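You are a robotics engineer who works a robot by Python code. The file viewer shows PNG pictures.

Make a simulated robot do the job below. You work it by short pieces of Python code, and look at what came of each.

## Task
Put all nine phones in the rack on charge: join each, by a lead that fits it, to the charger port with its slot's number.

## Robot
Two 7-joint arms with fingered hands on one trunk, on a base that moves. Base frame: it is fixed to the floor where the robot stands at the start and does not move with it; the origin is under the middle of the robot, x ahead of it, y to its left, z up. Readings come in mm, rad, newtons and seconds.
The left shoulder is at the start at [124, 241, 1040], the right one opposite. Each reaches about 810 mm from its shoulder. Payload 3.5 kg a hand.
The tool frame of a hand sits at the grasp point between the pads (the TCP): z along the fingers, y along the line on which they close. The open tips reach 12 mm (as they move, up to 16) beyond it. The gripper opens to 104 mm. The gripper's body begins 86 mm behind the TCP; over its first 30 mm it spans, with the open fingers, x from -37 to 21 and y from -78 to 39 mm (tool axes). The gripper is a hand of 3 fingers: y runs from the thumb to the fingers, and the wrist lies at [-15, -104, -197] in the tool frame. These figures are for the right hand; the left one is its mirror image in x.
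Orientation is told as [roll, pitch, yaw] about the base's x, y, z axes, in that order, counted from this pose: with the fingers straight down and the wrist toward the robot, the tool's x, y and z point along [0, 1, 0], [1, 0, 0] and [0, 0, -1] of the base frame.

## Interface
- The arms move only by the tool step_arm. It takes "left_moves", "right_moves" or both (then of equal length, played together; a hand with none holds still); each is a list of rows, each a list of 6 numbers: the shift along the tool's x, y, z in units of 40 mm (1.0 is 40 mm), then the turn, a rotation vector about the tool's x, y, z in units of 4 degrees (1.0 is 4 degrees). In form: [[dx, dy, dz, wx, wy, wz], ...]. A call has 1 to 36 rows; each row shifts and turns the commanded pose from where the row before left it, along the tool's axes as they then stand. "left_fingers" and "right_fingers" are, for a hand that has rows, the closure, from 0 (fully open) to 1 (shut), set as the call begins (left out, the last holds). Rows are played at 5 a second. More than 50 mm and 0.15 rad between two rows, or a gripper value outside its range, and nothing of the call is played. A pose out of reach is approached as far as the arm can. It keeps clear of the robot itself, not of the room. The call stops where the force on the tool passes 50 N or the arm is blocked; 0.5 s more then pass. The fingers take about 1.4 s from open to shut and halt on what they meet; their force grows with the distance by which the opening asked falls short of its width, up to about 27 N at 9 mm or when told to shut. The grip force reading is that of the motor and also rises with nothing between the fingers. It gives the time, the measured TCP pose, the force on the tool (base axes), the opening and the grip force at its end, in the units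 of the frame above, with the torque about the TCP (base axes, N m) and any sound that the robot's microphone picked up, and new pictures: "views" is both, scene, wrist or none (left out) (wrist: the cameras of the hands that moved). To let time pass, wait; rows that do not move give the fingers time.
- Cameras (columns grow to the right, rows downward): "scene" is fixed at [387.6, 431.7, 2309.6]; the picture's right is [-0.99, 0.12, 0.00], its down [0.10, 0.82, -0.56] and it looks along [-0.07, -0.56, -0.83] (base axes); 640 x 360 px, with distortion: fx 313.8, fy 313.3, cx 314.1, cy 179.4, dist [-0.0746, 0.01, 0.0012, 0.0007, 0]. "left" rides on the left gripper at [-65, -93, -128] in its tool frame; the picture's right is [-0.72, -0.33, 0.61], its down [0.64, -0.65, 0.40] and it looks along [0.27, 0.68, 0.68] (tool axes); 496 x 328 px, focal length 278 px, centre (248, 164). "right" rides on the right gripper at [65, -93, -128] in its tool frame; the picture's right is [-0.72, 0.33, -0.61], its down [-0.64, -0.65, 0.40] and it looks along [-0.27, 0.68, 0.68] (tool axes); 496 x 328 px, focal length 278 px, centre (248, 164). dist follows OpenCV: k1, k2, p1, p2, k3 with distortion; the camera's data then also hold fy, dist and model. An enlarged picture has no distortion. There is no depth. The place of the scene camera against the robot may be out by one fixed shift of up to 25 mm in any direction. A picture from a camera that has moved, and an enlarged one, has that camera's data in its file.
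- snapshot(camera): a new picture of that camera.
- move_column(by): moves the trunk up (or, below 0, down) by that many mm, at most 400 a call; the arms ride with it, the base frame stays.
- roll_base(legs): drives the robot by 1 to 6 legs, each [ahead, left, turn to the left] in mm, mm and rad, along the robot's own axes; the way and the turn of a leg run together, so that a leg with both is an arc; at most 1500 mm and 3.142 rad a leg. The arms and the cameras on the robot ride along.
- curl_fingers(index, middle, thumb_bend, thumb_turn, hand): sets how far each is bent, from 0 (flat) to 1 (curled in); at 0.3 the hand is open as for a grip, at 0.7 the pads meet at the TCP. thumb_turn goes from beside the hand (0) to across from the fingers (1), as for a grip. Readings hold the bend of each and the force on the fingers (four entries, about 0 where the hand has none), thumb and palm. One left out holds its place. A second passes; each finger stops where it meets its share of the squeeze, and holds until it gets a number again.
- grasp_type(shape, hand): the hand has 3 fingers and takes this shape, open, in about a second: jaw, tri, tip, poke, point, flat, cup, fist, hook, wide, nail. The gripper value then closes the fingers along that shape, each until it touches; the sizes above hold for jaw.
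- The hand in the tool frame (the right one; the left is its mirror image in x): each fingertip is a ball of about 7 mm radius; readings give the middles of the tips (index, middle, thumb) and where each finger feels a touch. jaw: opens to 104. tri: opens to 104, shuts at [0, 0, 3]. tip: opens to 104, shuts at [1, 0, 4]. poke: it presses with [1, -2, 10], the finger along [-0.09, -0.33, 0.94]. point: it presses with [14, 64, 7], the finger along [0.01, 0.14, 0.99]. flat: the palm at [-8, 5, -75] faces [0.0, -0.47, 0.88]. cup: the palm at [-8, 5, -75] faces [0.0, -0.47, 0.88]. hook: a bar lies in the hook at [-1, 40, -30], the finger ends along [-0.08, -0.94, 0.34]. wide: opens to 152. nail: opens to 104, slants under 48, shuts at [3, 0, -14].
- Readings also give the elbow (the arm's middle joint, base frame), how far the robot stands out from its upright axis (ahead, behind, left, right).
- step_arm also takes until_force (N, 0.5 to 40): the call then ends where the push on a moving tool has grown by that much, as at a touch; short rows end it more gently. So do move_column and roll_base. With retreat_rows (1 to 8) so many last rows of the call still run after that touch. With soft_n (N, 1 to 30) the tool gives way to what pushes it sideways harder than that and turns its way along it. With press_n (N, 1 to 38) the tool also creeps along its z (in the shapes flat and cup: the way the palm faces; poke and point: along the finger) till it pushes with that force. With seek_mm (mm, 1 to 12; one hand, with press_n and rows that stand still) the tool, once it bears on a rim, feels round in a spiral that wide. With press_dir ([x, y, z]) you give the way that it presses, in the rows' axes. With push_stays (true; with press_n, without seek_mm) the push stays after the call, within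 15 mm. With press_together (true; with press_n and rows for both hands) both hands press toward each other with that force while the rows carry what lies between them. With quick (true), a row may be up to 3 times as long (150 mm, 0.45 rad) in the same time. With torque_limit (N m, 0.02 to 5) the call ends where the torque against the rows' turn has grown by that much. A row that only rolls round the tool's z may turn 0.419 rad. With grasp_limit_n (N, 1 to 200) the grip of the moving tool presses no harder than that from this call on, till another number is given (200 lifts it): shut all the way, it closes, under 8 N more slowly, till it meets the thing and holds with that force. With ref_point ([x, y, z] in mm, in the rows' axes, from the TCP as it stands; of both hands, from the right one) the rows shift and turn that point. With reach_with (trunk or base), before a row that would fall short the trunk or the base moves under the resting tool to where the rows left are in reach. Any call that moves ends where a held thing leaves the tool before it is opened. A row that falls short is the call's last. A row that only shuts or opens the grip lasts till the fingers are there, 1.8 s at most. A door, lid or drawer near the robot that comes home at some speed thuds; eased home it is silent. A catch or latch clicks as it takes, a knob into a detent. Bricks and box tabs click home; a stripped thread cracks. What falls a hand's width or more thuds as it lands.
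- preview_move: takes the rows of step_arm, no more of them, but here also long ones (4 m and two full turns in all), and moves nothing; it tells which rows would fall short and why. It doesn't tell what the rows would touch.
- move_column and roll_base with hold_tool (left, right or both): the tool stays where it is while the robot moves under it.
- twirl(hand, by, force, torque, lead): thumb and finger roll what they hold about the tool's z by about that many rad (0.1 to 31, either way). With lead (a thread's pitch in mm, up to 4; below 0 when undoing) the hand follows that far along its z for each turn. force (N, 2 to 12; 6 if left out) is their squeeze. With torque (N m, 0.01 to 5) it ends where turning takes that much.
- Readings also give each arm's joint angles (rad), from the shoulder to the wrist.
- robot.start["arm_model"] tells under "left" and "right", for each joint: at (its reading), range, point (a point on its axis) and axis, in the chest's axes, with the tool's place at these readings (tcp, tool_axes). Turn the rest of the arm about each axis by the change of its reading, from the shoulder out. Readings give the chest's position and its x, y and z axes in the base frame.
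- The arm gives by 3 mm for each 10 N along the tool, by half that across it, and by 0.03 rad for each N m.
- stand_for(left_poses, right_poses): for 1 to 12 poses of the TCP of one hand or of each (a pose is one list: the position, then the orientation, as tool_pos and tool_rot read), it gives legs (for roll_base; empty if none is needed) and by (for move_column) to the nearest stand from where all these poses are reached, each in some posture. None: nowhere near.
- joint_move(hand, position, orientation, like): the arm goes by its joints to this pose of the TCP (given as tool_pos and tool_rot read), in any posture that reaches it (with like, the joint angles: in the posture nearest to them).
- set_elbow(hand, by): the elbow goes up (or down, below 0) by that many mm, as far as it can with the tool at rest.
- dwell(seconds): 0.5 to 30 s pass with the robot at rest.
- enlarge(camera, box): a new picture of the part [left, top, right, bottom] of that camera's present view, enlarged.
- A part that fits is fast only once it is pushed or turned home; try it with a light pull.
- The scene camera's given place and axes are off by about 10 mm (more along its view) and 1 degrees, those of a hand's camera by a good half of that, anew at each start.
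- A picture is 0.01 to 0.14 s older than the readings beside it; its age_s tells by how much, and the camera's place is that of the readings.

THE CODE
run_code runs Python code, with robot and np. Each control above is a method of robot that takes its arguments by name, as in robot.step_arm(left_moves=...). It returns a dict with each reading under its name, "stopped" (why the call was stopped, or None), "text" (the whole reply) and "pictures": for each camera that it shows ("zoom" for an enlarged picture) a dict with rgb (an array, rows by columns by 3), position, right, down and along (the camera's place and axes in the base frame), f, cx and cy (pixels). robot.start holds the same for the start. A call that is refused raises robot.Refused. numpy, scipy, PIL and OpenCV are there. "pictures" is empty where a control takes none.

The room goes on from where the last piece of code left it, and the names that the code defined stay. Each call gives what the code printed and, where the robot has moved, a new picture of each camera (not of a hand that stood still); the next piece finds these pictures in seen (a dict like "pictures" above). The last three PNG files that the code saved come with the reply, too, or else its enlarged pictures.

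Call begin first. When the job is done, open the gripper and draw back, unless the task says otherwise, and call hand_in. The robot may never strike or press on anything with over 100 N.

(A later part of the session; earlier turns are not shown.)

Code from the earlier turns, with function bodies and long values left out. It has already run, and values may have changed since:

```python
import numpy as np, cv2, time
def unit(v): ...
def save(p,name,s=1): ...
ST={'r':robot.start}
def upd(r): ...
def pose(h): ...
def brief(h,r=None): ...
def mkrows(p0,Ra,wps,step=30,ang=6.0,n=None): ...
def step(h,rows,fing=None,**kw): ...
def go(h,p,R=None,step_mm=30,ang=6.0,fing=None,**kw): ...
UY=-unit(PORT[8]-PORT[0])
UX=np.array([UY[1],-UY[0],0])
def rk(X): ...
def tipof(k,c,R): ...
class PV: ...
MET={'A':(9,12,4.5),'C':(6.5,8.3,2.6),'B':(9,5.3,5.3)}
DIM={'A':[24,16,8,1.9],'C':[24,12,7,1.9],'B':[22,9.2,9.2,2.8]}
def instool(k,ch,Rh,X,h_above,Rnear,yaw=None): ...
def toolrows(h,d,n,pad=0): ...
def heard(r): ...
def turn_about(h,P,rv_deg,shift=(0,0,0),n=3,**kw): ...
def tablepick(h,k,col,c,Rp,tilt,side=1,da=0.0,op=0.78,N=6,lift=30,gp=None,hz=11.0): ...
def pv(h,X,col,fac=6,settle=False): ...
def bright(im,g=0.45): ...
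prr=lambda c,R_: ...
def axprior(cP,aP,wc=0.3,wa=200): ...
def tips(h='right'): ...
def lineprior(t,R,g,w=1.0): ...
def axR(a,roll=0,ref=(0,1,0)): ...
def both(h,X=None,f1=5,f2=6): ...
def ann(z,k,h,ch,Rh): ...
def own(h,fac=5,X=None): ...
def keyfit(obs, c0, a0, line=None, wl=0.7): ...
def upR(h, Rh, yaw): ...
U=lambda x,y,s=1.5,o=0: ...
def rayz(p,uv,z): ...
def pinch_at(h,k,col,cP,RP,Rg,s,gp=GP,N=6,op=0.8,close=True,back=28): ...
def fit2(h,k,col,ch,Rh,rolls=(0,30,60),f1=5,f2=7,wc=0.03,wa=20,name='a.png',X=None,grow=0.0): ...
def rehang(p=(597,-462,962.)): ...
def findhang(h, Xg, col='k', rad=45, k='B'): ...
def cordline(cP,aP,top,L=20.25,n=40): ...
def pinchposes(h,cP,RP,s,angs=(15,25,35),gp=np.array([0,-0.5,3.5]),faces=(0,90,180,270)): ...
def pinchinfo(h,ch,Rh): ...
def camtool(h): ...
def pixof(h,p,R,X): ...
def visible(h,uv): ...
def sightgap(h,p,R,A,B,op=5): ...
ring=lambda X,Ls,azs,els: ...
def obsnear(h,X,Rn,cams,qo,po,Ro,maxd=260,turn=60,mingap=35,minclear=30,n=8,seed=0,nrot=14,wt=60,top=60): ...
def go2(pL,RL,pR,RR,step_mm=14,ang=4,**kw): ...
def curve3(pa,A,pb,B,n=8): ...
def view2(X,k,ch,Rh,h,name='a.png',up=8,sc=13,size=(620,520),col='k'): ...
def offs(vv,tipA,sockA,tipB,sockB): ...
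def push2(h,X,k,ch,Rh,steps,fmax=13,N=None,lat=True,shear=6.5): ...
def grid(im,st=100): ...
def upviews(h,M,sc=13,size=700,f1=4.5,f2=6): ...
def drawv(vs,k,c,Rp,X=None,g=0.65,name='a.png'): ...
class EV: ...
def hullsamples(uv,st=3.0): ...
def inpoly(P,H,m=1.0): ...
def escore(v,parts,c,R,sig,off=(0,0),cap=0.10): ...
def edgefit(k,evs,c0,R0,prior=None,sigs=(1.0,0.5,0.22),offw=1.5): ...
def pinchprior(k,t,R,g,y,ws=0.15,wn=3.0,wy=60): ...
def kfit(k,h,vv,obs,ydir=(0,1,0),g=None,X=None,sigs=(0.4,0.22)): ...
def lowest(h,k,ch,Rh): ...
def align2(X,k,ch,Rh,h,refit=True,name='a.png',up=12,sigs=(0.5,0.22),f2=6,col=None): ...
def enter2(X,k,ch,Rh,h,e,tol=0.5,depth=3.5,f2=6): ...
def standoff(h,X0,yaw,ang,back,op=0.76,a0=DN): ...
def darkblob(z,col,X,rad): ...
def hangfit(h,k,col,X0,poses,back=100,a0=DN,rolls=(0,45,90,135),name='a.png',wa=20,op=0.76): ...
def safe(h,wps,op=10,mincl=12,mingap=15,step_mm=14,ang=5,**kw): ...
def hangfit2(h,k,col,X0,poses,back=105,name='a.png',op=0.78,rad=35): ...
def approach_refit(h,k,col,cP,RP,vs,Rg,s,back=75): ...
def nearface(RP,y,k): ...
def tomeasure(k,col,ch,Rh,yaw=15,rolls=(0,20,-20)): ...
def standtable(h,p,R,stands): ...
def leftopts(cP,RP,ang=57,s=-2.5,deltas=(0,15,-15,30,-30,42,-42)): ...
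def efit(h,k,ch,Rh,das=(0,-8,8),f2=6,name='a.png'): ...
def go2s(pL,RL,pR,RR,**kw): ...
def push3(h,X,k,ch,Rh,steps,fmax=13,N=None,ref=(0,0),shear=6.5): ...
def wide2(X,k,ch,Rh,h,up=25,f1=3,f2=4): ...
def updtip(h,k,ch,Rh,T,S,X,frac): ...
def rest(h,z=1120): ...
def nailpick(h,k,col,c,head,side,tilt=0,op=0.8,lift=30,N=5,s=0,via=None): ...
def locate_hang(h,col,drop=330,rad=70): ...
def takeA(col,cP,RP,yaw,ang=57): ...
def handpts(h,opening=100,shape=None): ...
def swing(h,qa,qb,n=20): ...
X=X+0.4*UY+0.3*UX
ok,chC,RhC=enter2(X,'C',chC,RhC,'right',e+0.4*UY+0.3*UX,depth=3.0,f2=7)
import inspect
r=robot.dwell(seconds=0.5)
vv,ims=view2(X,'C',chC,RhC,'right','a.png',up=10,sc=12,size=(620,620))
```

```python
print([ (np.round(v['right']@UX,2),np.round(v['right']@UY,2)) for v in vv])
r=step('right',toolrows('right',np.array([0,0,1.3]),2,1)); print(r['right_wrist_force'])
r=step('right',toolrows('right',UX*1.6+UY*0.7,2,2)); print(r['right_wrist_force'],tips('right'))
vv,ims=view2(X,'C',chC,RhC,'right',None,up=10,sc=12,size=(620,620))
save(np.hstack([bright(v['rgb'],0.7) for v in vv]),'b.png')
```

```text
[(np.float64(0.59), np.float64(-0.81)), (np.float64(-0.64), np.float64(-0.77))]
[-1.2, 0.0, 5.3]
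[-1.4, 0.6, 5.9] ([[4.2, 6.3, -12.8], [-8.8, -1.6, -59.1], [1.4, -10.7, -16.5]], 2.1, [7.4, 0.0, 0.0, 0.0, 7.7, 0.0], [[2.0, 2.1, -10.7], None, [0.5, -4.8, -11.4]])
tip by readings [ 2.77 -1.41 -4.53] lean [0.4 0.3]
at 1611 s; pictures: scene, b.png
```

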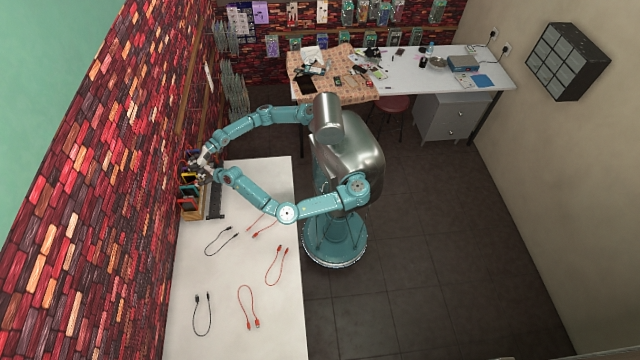

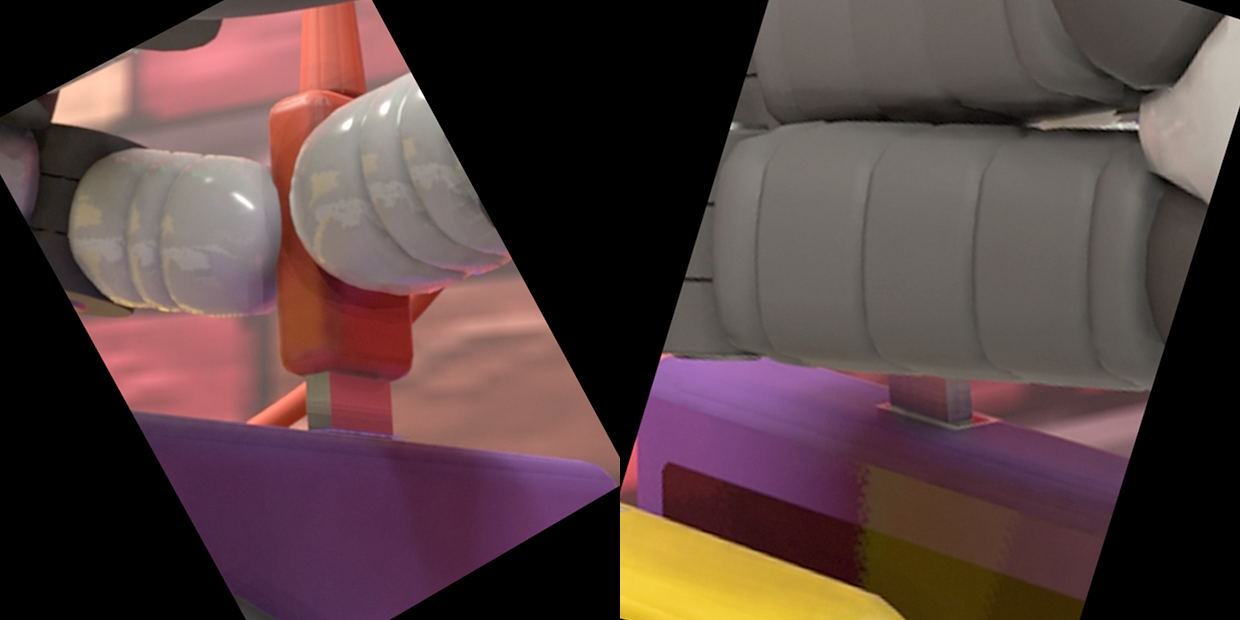

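```python
r=step('right',[[0.0]*6]*3,1.0,grasp_limit_n=11); print(r['right_wrist_force'],tips('right'))
ok=push3('right',X,'C',chC,RhC,[1.5,1.5,1.5,1.5],fmax=10,N=11,ref=(2.8,-1.2))
vv,ims=view2(X,'C',chC,RhC,'right',None,up=10,sc=12,size=(620,620))
save(np.hstack([bright(v['rgb'],0.7) for v in vv]),'b.png')
```

```text
[-0.8, 0.8, 6.2] ([[7.0, 5.6, -13.5], [-8.8, -1.6, -59.1], [2.3, -11.6, -15.1]], 2.3, [10.9, 0.1, 0.0, 0.0, 11.1, 0.0], [[6.8, 0.8, -11.3], None, [7.1, -5.9, -12.2]])
tip [ 2.3 -0.1 -4.6] F [-2.2  1.   7.5] ff 10.9 0.0 11.1 [  7.    5.6 -13.5] [  2.3 -11.6 -15.1] None []
tip [ 2.3 -1.2 -5. ] F [-2.   0.4  7.6] ff 11.1 0.0 11.3 [  7.    5.6 -13.5] [  2.3 -11.6 -15.1] None []
tip [ 2.  -1.2 -5.3] F [-1.4  1.1 10.3] ff 10.7 0.0 11.2 [  7.    5.6 -13.5] [  1.9 -10.6 -15.9] None []
tip by readings [ 1.99 -1.05 -5.34] lean [0.1 0.2]
at 1614 s; pictures: scene, b.png
```

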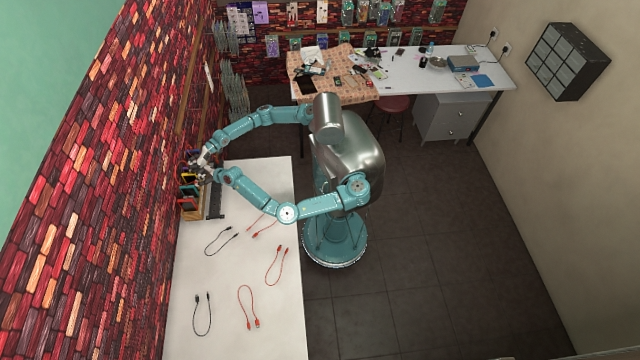

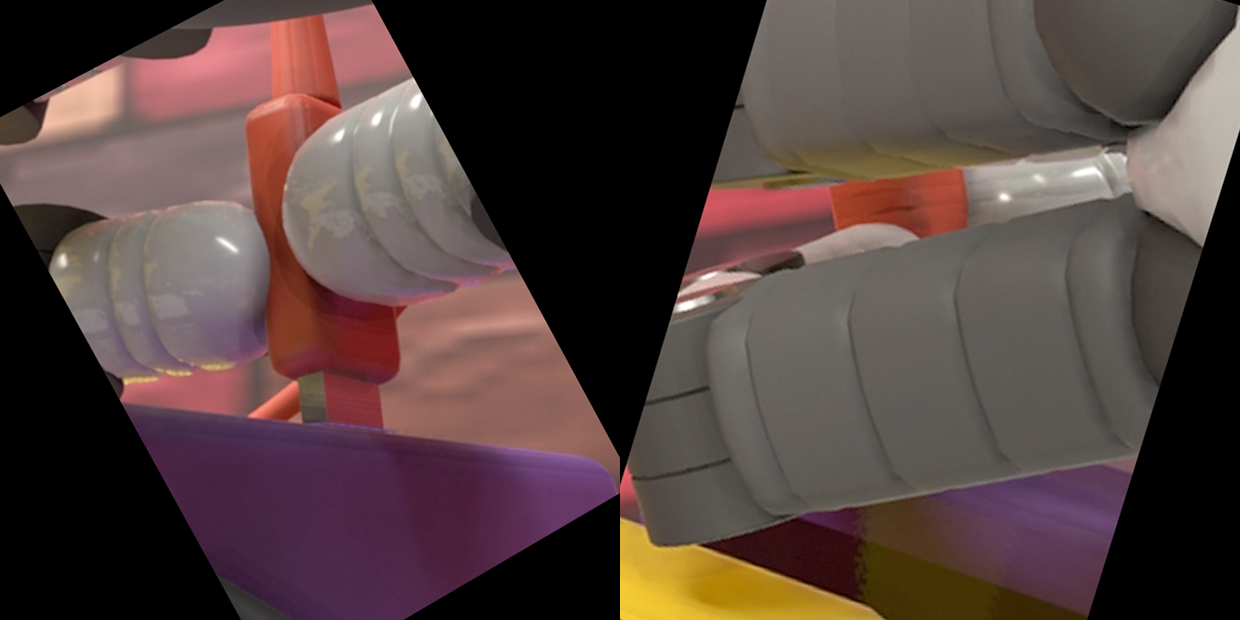

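```python
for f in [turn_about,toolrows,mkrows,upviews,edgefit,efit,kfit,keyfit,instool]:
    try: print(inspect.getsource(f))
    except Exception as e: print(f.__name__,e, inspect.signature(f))
r=step('right',toolrows('right',np.array([0,0,3.0]),2,1),1.0,grasp_limit_n=8); print(r['right_wrist_force'],tips('right'))
r=step('right',toolrows('right',np.array([0,0,2.5]),2,1)); print(r['right_wrist_force'],tips('right'))
vv,ims=view2(X,'C',chC,RhC,'right',None,up=10,sc=12,size=(620,620))
save(np.hstack([bright(v['rgb'],0.7) for v in vv]),'b.png')
```

```text
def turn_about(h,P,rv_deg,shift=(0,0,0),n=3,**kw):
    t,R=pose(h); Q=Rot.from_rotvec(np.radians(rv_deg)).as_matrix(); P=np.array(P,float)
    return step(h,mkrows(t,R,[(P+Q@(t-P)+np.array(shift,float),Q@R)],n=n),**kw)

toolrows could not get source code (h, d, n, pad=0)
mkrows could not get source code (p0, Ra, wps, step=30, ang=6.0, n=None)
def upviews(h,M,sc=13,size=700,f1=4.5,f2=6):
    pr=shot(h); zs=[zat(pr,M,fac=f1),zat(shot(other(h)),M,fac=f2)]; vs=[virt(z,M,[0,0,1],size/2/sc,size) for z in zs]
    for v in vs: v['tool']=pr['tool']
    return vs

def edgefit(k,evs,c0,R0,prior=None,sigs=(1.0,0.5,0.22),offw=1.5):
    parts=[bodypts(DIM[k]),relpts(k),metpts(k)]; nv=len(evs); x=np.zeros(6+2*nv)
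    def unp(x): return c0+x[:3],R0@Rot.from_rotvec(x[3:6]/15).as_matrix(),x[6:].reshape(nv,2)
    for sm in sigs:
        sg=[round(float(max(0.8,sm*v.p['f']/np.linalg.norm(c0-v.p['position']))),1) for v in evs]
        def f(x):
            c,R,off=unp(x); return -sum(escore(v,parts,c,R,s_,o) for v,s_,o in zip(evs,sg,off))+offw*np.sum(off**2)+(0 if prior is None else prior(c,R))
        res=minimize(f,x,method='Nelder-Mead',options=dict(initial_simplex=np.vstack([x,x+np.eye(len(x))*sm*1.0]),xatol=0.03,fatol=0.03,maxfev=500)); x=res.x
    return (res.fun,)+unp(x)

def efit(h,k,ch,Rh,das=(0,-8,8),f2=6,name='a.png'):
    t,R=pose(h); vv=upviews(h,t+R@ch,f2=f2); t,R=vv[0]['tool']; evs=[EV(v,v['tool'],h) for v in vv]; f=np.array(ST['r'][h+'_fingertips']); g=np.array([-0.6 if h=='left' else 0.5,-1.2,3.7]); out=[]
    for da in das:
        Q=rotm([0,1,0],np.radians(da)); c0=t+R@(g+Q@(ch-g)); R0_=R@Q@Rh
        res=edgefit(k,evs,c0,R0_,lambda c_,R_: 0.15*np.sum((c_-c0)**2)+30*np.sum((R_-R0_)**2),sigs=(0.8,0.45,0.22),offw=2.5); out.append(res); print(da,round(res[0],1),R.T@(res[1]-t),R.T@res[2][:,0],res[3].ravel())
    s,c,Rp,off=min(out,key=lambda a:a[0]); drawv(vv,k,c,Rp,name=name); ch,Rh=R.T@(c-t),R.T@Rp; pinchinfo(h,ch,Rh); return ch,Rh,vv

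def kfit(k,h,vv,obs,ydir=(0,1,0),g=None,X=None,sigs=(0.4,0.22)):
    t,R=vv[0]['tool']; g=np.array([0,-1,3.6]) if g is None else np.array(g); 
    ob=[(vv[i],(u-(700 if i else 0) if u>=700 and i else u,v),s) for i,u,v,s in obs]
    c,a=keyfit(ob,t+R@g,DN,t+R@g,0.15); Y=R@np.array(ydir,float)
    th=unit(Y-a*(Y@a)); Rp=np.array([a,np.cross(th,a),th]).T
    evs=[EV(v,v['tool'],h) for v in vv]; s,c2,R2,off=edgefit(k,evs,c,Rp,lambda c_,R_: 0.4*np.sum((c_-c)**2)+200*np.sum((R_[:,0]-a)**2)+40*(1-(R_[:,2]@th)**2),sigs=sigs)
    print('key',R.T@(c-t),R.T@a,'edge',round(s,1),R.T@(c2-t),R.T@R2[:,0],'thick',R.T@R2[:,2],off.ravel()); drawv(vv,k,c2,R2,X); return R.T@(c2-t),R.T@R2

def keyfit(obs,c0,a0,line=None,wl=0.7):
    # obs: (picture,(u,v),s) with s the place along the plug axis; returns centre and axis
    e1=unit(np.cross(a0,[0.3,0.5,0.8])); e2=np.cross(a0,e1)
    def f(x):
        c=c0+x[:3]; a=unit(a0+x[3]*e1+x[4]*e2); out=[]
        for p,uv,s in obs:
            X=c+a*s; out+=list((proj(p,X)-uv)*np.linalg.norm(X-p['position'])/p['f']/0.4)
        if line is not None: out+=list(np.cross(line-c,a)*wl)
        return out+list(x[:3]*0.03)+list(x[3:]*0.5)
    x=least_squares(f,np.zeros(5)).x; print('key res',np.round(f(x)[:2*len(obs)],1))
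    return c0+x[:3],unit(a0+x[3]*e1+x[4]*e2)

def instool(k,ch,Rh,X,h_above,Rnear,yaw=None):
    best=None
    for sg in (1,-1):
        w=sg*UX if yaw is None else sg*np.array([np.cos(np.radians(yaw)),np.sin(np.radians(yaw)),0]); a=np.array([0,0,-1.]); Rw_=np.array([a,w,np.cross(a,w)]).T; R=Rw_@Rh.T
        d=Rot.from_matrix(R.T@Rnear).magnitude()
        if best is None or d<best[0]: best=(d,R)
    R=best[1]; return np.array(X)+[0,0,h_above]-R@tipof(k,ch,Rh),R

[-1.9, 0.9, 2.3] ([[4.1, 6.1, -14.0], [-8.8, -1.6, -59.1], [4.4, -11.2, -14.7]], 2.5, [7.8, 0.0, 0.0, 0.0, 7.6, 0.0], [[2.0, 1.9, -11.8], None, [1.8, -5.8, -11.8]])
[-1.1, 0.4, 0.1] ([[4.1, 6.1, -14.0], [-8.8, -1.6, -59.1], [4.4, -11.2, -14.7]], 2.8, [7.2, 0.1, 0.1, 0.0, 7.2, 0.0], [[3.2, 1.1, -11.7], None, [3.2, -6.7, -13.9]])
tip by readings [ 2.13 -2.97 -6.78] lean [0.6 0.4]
at 1615 s; pictures: scene, b.png
```

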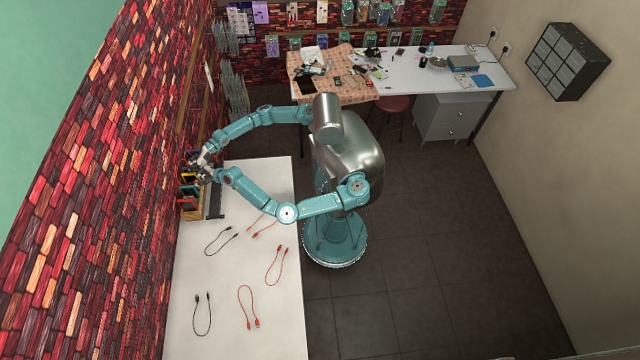

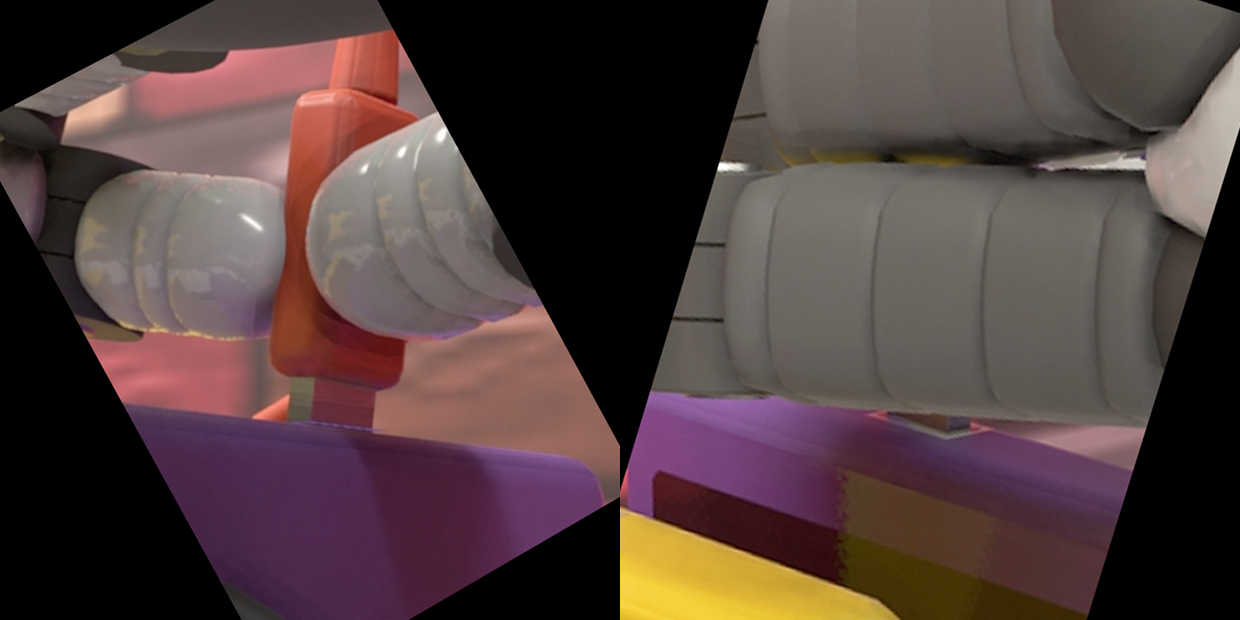

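```python
def leanfit(h,k,X,depth=2.5,name='a.png',inits=((0,0),(0,-4),(0,4),(4,0),(-4,0)),both=False,sh=(0,0)):
    M=X+[0,0,12]; vv=upviews(h,M,sc=13,size=660,f1=4.6,f2=7); t,R=vv[0]['tool']; use=vv if both else vv[:1]
    evs=[EV(v,v['tool'],h) for v in use]; out=[]; S=X+UX*sh[0]+UY*sh[1]
    for lu,lv in inits:
        a=unit(np.array([0,0,-1.])-UX*np.tan(np.radians(lu))-UY*np.tan(np.radians(lv))); w=unit(UX-a*(UX@a)); R0_=np.array([a,w,np.cross(a,w)]).T
        c0=S-[0,0,depth]-a*(DIM[k][0]/2+MET[k][0])
        def pr(c,R_):
            tp=tipof(k,c,R_); d=tp-S
            return 0.3*(d[0]**2+d[1]**2)+0.05*(d[2]+depth)**2+1500*(R_[:,1]@UY)**2
        out.append(edgefit(k,evs,c0,R0_,pr,sigs=(0.8,0.45,0.22),offw=3.0))
    out.sort(key=lambda a:a[0])
    for s,c,Rp,off in out[:3]: print(round(s,1),'tip',np.round(rk(tipof(k,c,Rp))-rk(X),1),'lean',np.round(np.degrees([-Rp[:,0]@UX,-Rp[:,0]@UY]),1),'yaw',round(np.degrees(np.arctan(Rp[:,1]@UY/(Rp[:,1]@UX))),1),off.ravel().round(1))
    s,c,Rp,off=out[0]; ims=[]
    for i,v in enumerate(vv):
        z2=dict(v); z2['rgb']=bright(v['rgb'],0.7); ims.append(PV(z2,'k').draw(k,c,Rp,off[i] if i<len(off) else (0,0)))
    if name: save(np.hstack(ims),name)
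    return c,Rp,vv
c,Rp,vv=leanfit('right','C',X,sh=(1,-1.5))
```

```text
-10.6 tip [ 0.8 -1.2 -2.4] lean [ 1.  -5.7] yaw -0.1 [0. 0.]
-10.4 tip [ 1.1 -1.1 -2.4] lean [ 2.5 -3.9] yaw 0.1 [-0.  -0.1]
-10.3 tip [ 1.1 -1.2 -2.3] lean [ 2.7 -2.5] yaw 0.1 [-0. -0.]
at 1615 s; pictures: a.png
```

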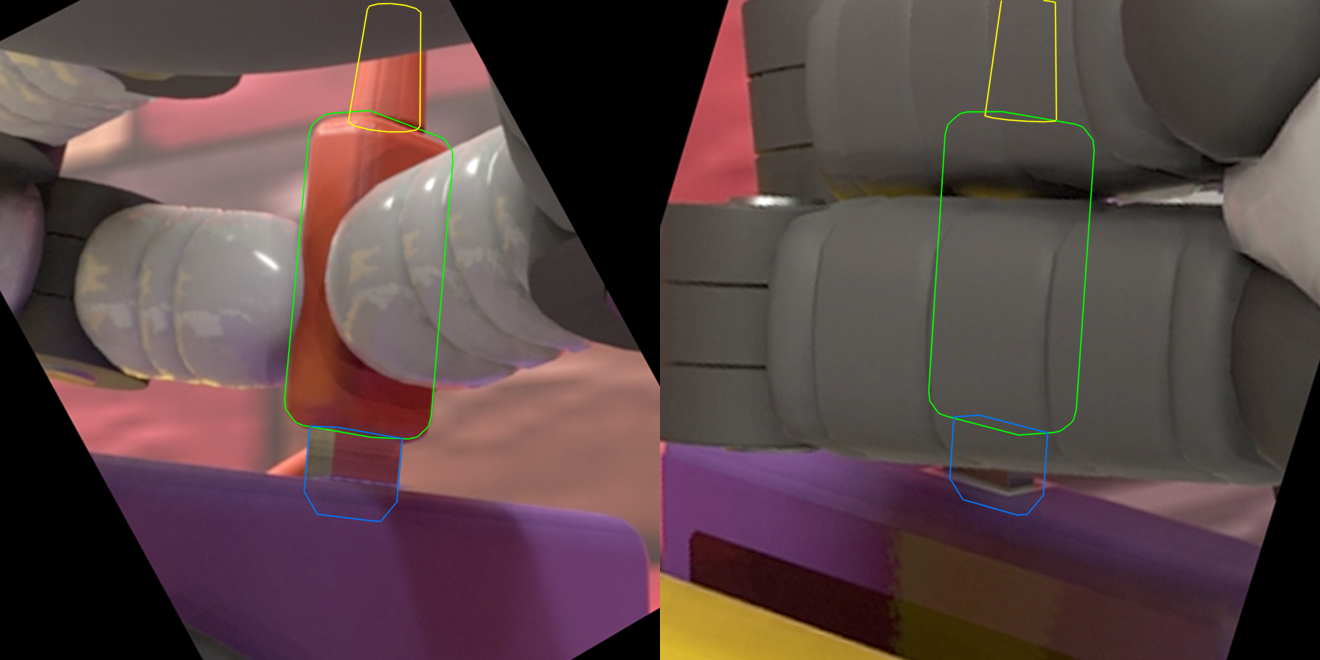

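```python
ok=push3('right',X,'C',chC,RhC,[1.5,1.5,1.5,1.5],fmax=5,N=9,ref=(1.8,-2.9))
c,Rp,vv=leanfit('right','C',X,sh=(1,-1.5),depth=3)
```

```text
tip [ 2.3 -3.2 -6.4] F [-1.2  0.3  2.1] ff 7.7 0.0 7.3 [  4.1   6.1 -14. ] [  4.4 -11.2 -14.7] None []
tip [ 2.  -3.  -6.7] F [-1.9 -0.4  4.3] ff 7.5 0.0 7.1 [  4.1   6.1 -14. ] [  4.4 -11.2 -14.7] None []
tip [ 2.7 -2.1 -9.2] F [-1.2 -1.2  5.6] ff 7.7 0.1 7.4 [  4.1   6.1 -14. ] [  4.4 -11.2 -14.7] None []
-9.7 tip [ 0.7 -0.4 -3.9] lean [ 2.9 -6.4] yaw 0.1 [-0.  -0.1]
-9.7 tip [ 0.6 -0.4 -3.8] lean [ 2.5 -7.6] yaw 0.1 [-0.1  0. ]
-9.6 tip [ 0.8 -0.6 -3.9] lean [ 2.5 -6.3] yaw 0.1 [-0.2 -0. ]
at 1617 s; pictures: scene, a.png
```

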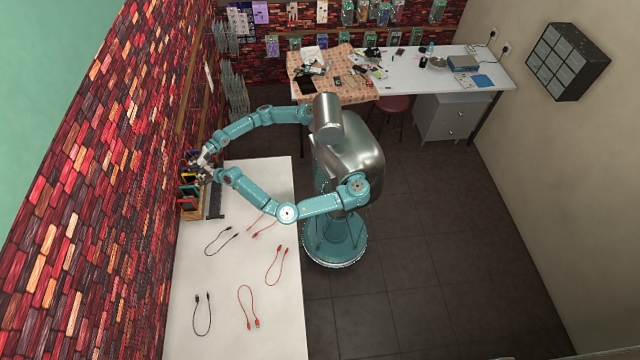

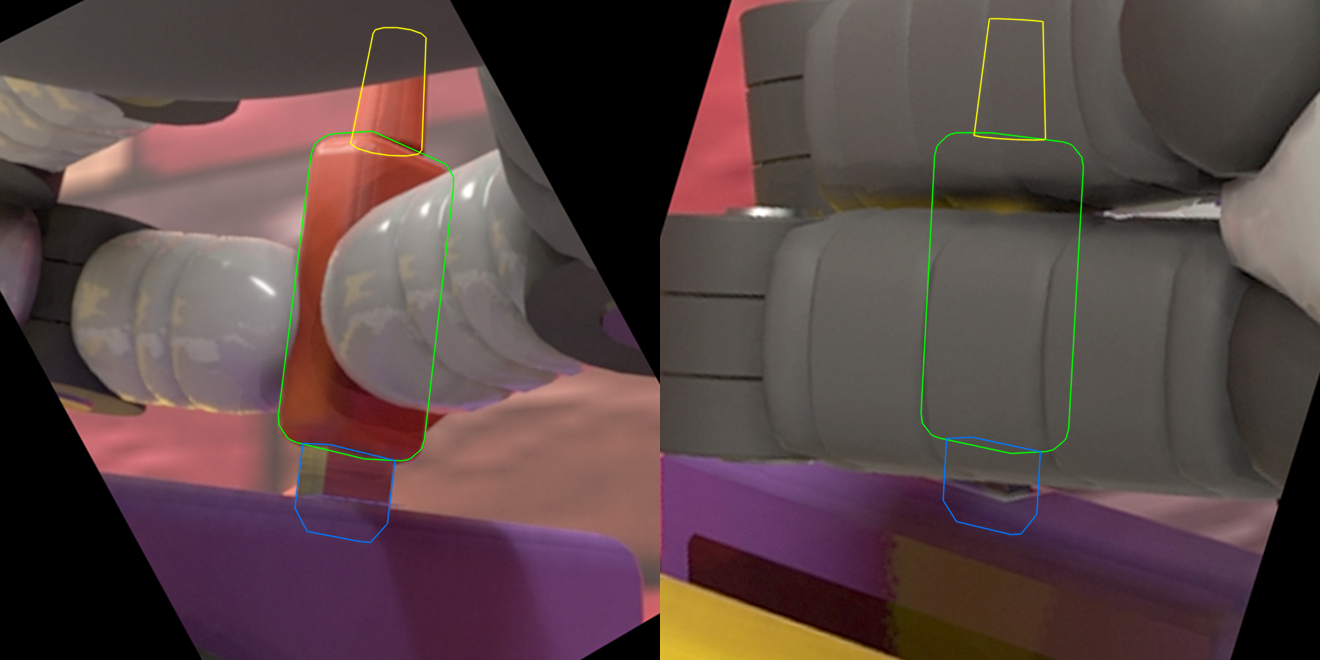

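```python
r=step('right',toolrows('right',np.array([0,0,1.8]),2,1)); print(r['right_wrist_force'])
r=turn_about('right',X+UX*0.7-UY*0.6+[0,0,-1],-UX*6.0,shift=-UX*0.8,n=4); r=step('right',[[0.0]*6]*2); print(r['right_wrist_force'],tips('right'),heard(r))
c,Rp,vv=leanfit('right','C',X,sh=(1,-1),depth=3)
```

```text
[-2.3, 0.3, 2.7]
[-1.6, -0.1, 2.9] ([[4.1, 6.1, -14.0], [-8.8, -1.6, -59.1], [3.1, -11.6, -14.4]], 2.5, [8.4, 0.0, 0.0, 0.0, 8.2, 0.0], [[1.3, 0.9, -12.0], None, [1.2, -6.1, -12.4]]) []
-11.1 tip [ 1.  -0.8 -3.5] lean [ 0.5 -4. ] yaw 0.0 [-0.  0.]
-11.1 tip [ 1.1 -0.8 -3.5] lean [ 2.1 -1.1] yaw 0.0 [-0.  0.]
-11.0 tip [ 1.4 -0.6 -3.4] lean [ 2.8 -1.3] yaw 0.1 [-0.   0.1]
at 1620 s; pictures: scene, right, a.png
```

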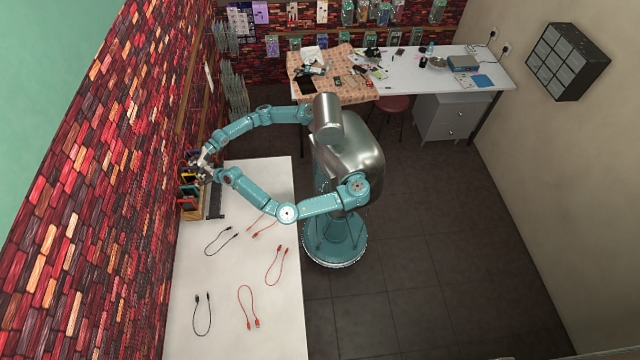

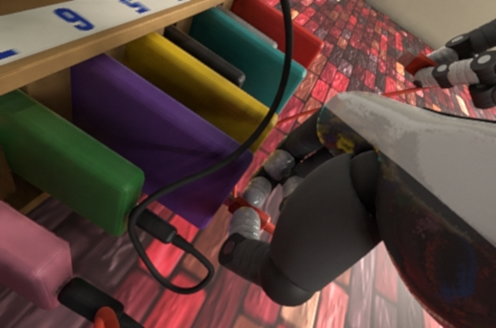

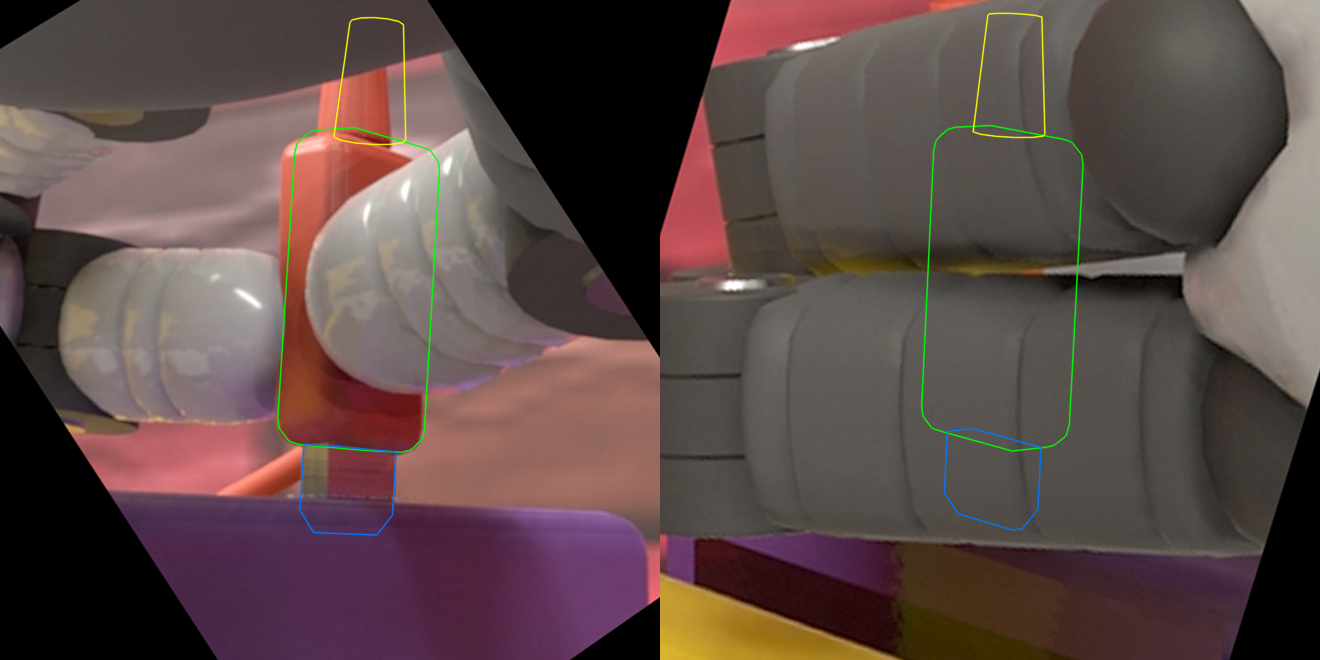

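```python
t,R=pose('right'); chC,RhC=R.T@(c-t),R.T@Rp
ref=(rk(t+R@tipof('C',chC,RhC))-rk(X))[:2]; print(ref)
ok=push3('right',X,'C',chC,RhC,[1.5,1.5,1.5,1.5,1.5],fmax=9,N=9,ref=ref)
c,Rp,vv=leanfit('right','C',X,sh=(1,-1),depth=4)
```

```text
[ 0.98 -0.79]
tip [ 1.3 -0.5 -3.7] F [-1.  -0.5  3.5] ff 8.6 0.1 8.3 [  4.1   6.1 -14. ] [  3.1 -11.6 -14.4] None []
tip [-0.1  0.1 -4.1] F [-0.2 -0.7  5.2] ff 8.3 0.0 8.4 [  3.6   7.4 -14.1] [  1.9 -11.4 -15.2] None []
tip [ 0.2  0.1 -4.6] F [-0.9  0.6  6. ] ff 7.7 0.0 7.9 [  3.4   6.1 -13.7] [  1.9 -11.4 -15.2] None []
tip [-0.5 -0.6 -4.9] F [-0.6  0.2  7.6] ff 8.0 0.0 8.1 [  4.4   6.4 -14.5] [  2.  -10.9 -15.8] None []
tip [ 1.6 -1.3 -6.4] F [-1.3  1.   8.3] ff 8.5 0.0 8.6 [  4.1   6.8 -12.4] [  0.1 -11.1 -15.9] None []
-8.7 tip [ 2.1 -1.9 -3.3] lean [-1.6  1.3] yaw -0.0 [0.1 0. ]
-8.7 tip [ 1.9 -1.9 -3.4] lean [-3.3  0.1] yaw -0.2 [0.1 0. ]
-8.7 tip [ 1.9 -2.  -3.3] lean [-1.5  1.5] yaw 0.1 [0.1 0. ]
at 1623 s; pictures: scene, a.png
```

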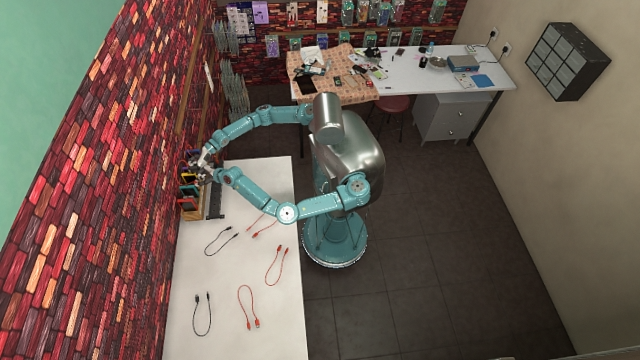

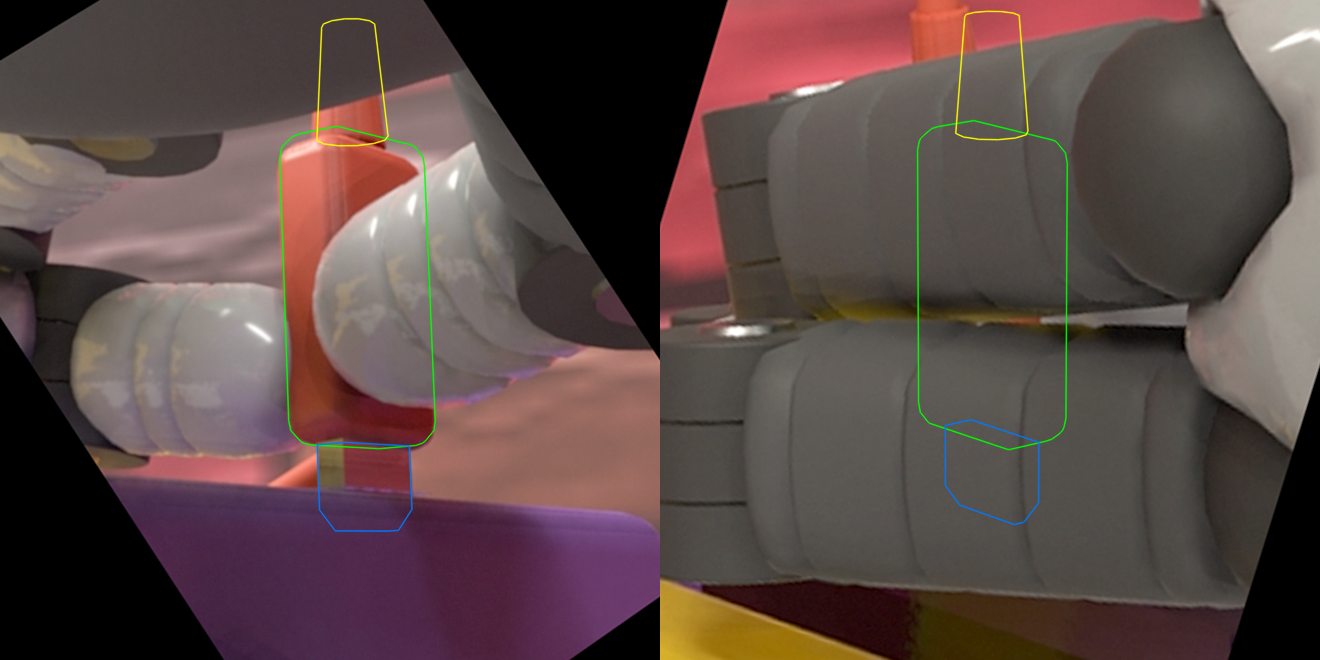

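```python
for i in range(4):
    F=np.array(ST['r']['right_wrist_force'])
    if F[2]<2.2: break
    r=step('right',toolrows('right',np.array([0,0,min(3,(F[2]-1.0)*0.8)]),2,1)); print(r['right_wrist_force'],tips('right')[0])
c,Rp,vv=leanfit('right','C',X,sh=(1,-1),depth=3,name='b.png')
r=step('right',[[0.0]*6]*5,0.93); print(r['right_wrist_force'],tips('right'))
c,Rp,vv=leanfit('right','C',X,sh=(1,-1),depth=3)
```

```text
[-1.9, 1.0, 5.0] [[4.1, 6.8, -12.4], [-8.8, -1.6, -59.1], [2.3, -10.9, -14.8]]
[-1.6, -0.5, 2.3] [[4.1, 6.8, -12.4], [-8.8, -1.6, -59.1], [2.3, -10.9, -14.8]]
[-2.0, 0.7, 1.5] [[4.1, 6.8, -12.4], [-8.8, -1.6, -59.1], [3.4, -11.2, -15.4]]
-7.2 tip [ 1.  -1.1 -3. ] lean [ 6.4 -3.3] yaw 0.2 [ 0. -0.]
-7.2 tip [ 1.2 -0.7 -3. ] lean [ 3.5 -7.5] yaw 0.1 [0.  0.1]
-7.1 tip [ 1.  -1.1 -2.5] lean [11.6 -0.4] yaw 0.1 [-0. -0.]
[-0.1, -0.6, -1.6] ([[3.2, 8.8, -13.7], [-8.8, -1.6, -59.1], [3.4, -11.2, -15.4]], 5.9, [0.6, 0.0, 0.0, 0.0, 0.6, 0.0], [[3.8, 2.5, -13.4], None, [2.0, -3.7, -14.8]])
-8.1 tip [ 1.1 -0.1 -3.4] lean [6.7 0.2] yaw 0.0 [-0.1  0. ]
-7.9 tip [ 0.4 -0.4 -3.4] lean [ 5.3 -0.3] yaw 0.2 [0.  0.1]
-7.6 tip [ 0.9 -0.2 -3.5] lean [ 3.9 -0.3] yaw 0.3 [-0. -0.]
at 1627 s; pictures: scene, right, b.png, a.png
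```

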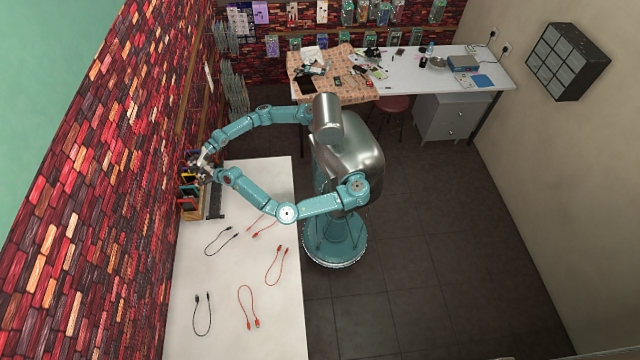

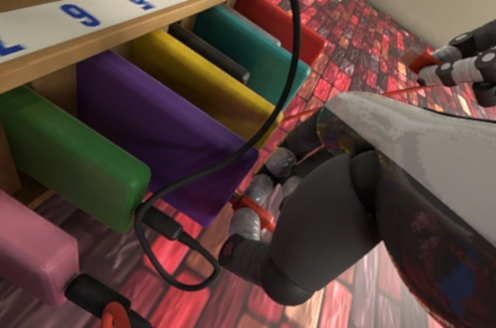

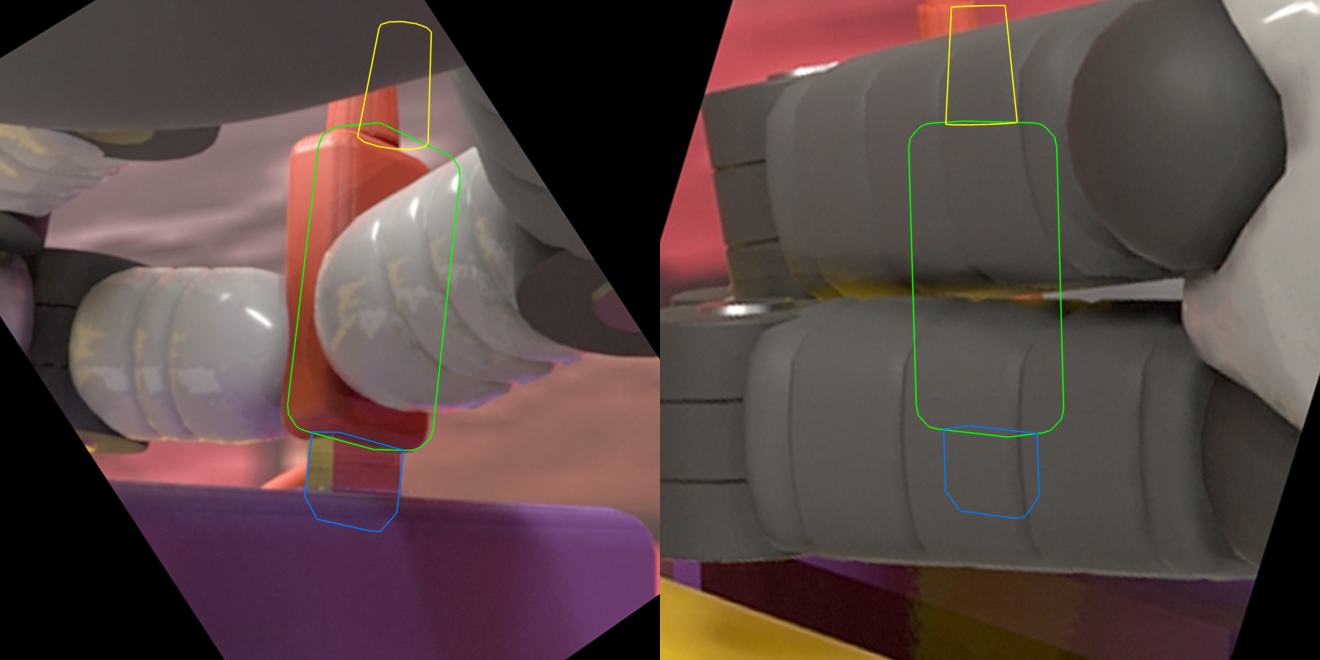

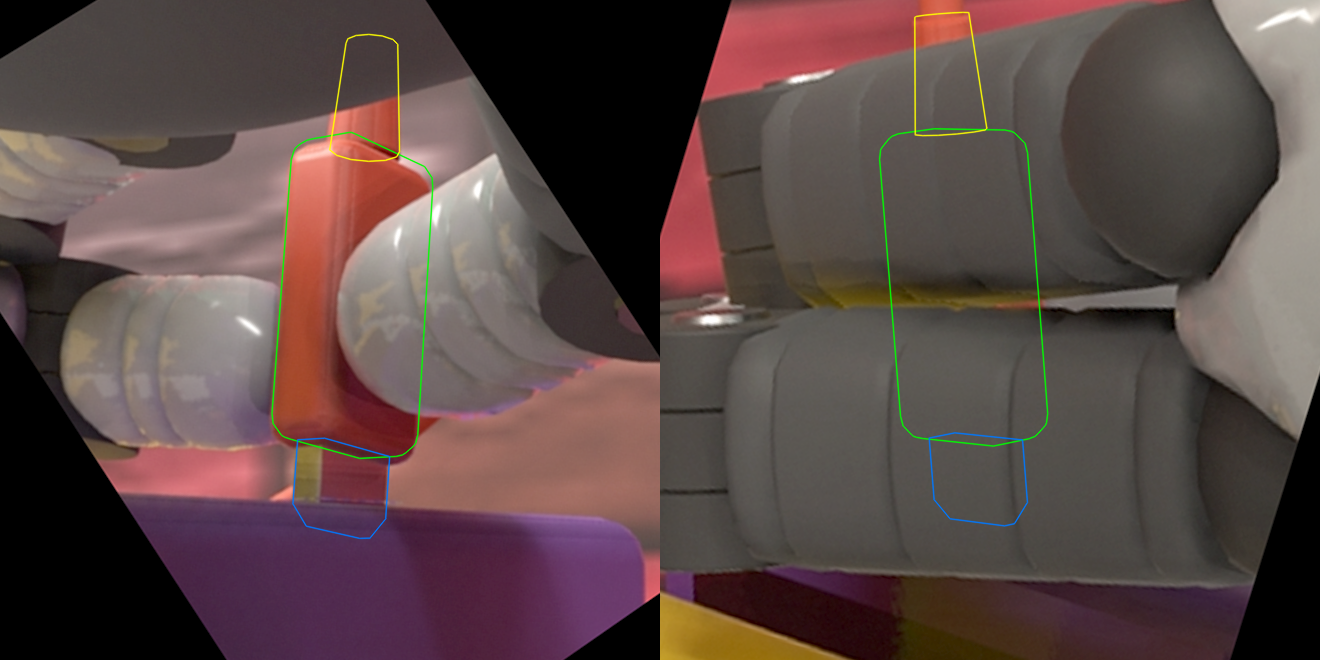

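```python
r=step('right',[[0.0]*6]*6,0.87); print(r['right_wrist_force'],tips('right'))
c,Rp,vv=leanfit('right','C',X,sh=(1,-0.5),depth=3,inits=((5,0),(3,3),(3,-3)))
```

```text
[0.2, -0.2, -0.1] ([[2.7, 13.8, -13.9], [-8.8, -4.1, -48.2], [3.1, -14.4, -15.1]], 13.6, [0.0, 0.0, 0.1, 0.0, 0.0, 0.1], [[3.8, 2.5, -13.4], None, [2.0, -3.7, -14.8]])
-13.9 tip [ 0.8  0.6 -3.8] lean [ 6.5 -0.2] yaw 0.1 [-0.1  0.1]
-13.9 tip [ 1.   0.8 -3.7] lean [ 6.1 -0.3] yaw 0.1 [-0.1  0.1]
-11.2 tip [ 0.6  0.5 -2.3] lean [ 1.8 -4.5] yaw 0.2 [-0.1  0.1]
at 1629 s; pictures: scene, right, a.png
```

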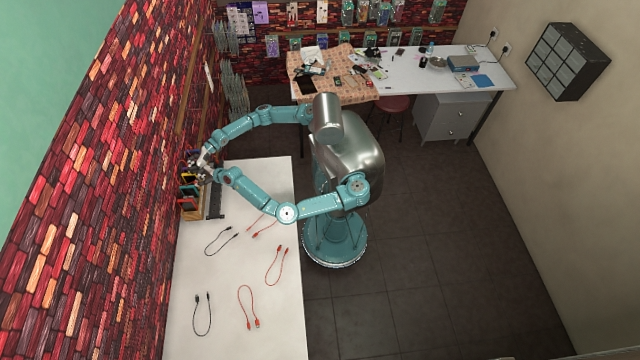

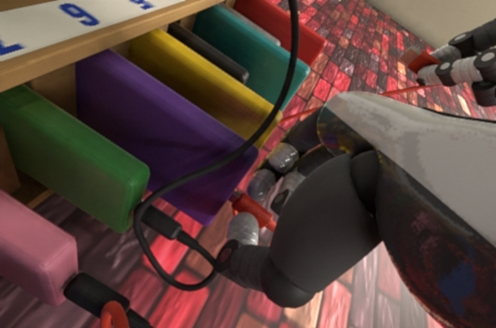

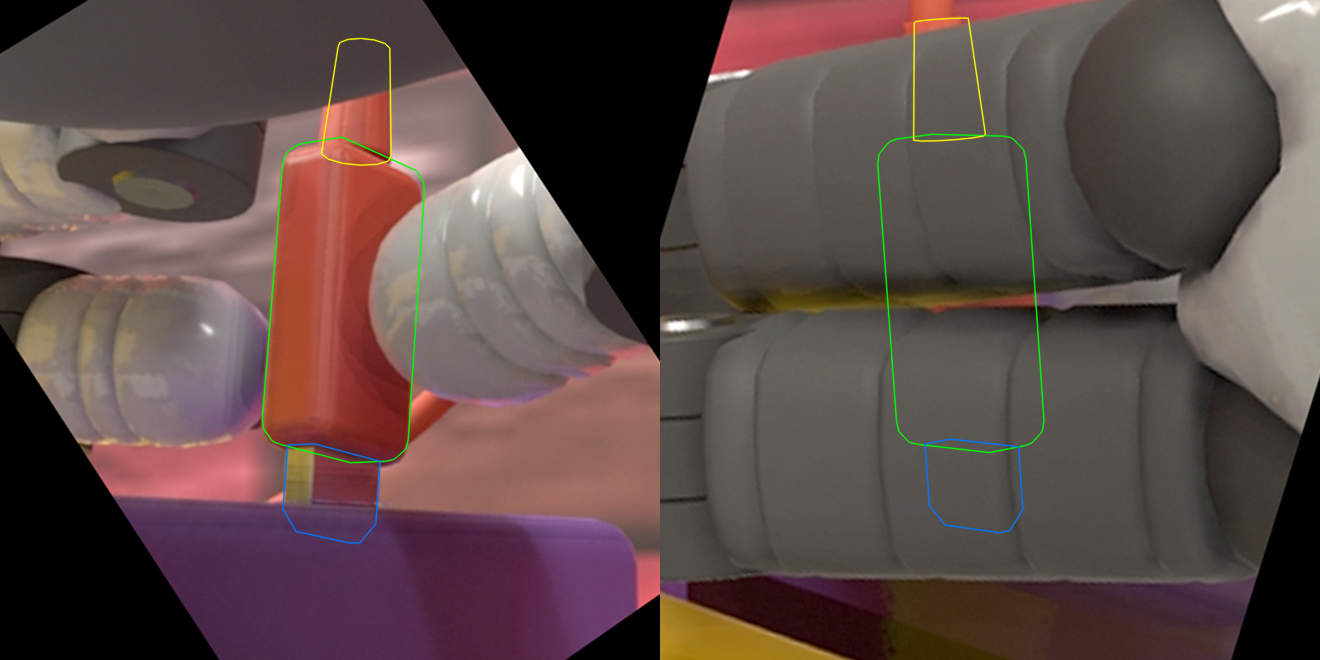

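```python
t,R=pose('right'); r=go('right',t-R[:,2]*40+[0,0,4],None,5,until_force=3); brief('right')
c,Rp,vv=leanfit('right','C',X,sh=(1,0),depth=3,inits=((6,0),(3,3),(3,-3)),both=True)
```

```text
right t 1630.9 pos [ 858.6 -590.4 1050.1] rpy [-74.4   4.1  90.6] F [-0.4  0.1 -0.2] w 13.7 gf 0.0 stop None
-52.9 tip [ 0.9 -0.1 -3.5] lean [8.1 1.4] yaw -0.0 [-0.   0.1  0.3  0. ]
-52.5 tip [ 1.  -0.1 -3.4] lean [8.1 1.4] yaw -0.2 [-0.1  0.1  0.3  0.1]
-52.4 tip [ 0.9  0.  -3.3] lean [8.1 1.4] yaw -0.1 [0.1 0.2 0.3 0.1]
at 1631 s; pictures: scene, right, a.png
```

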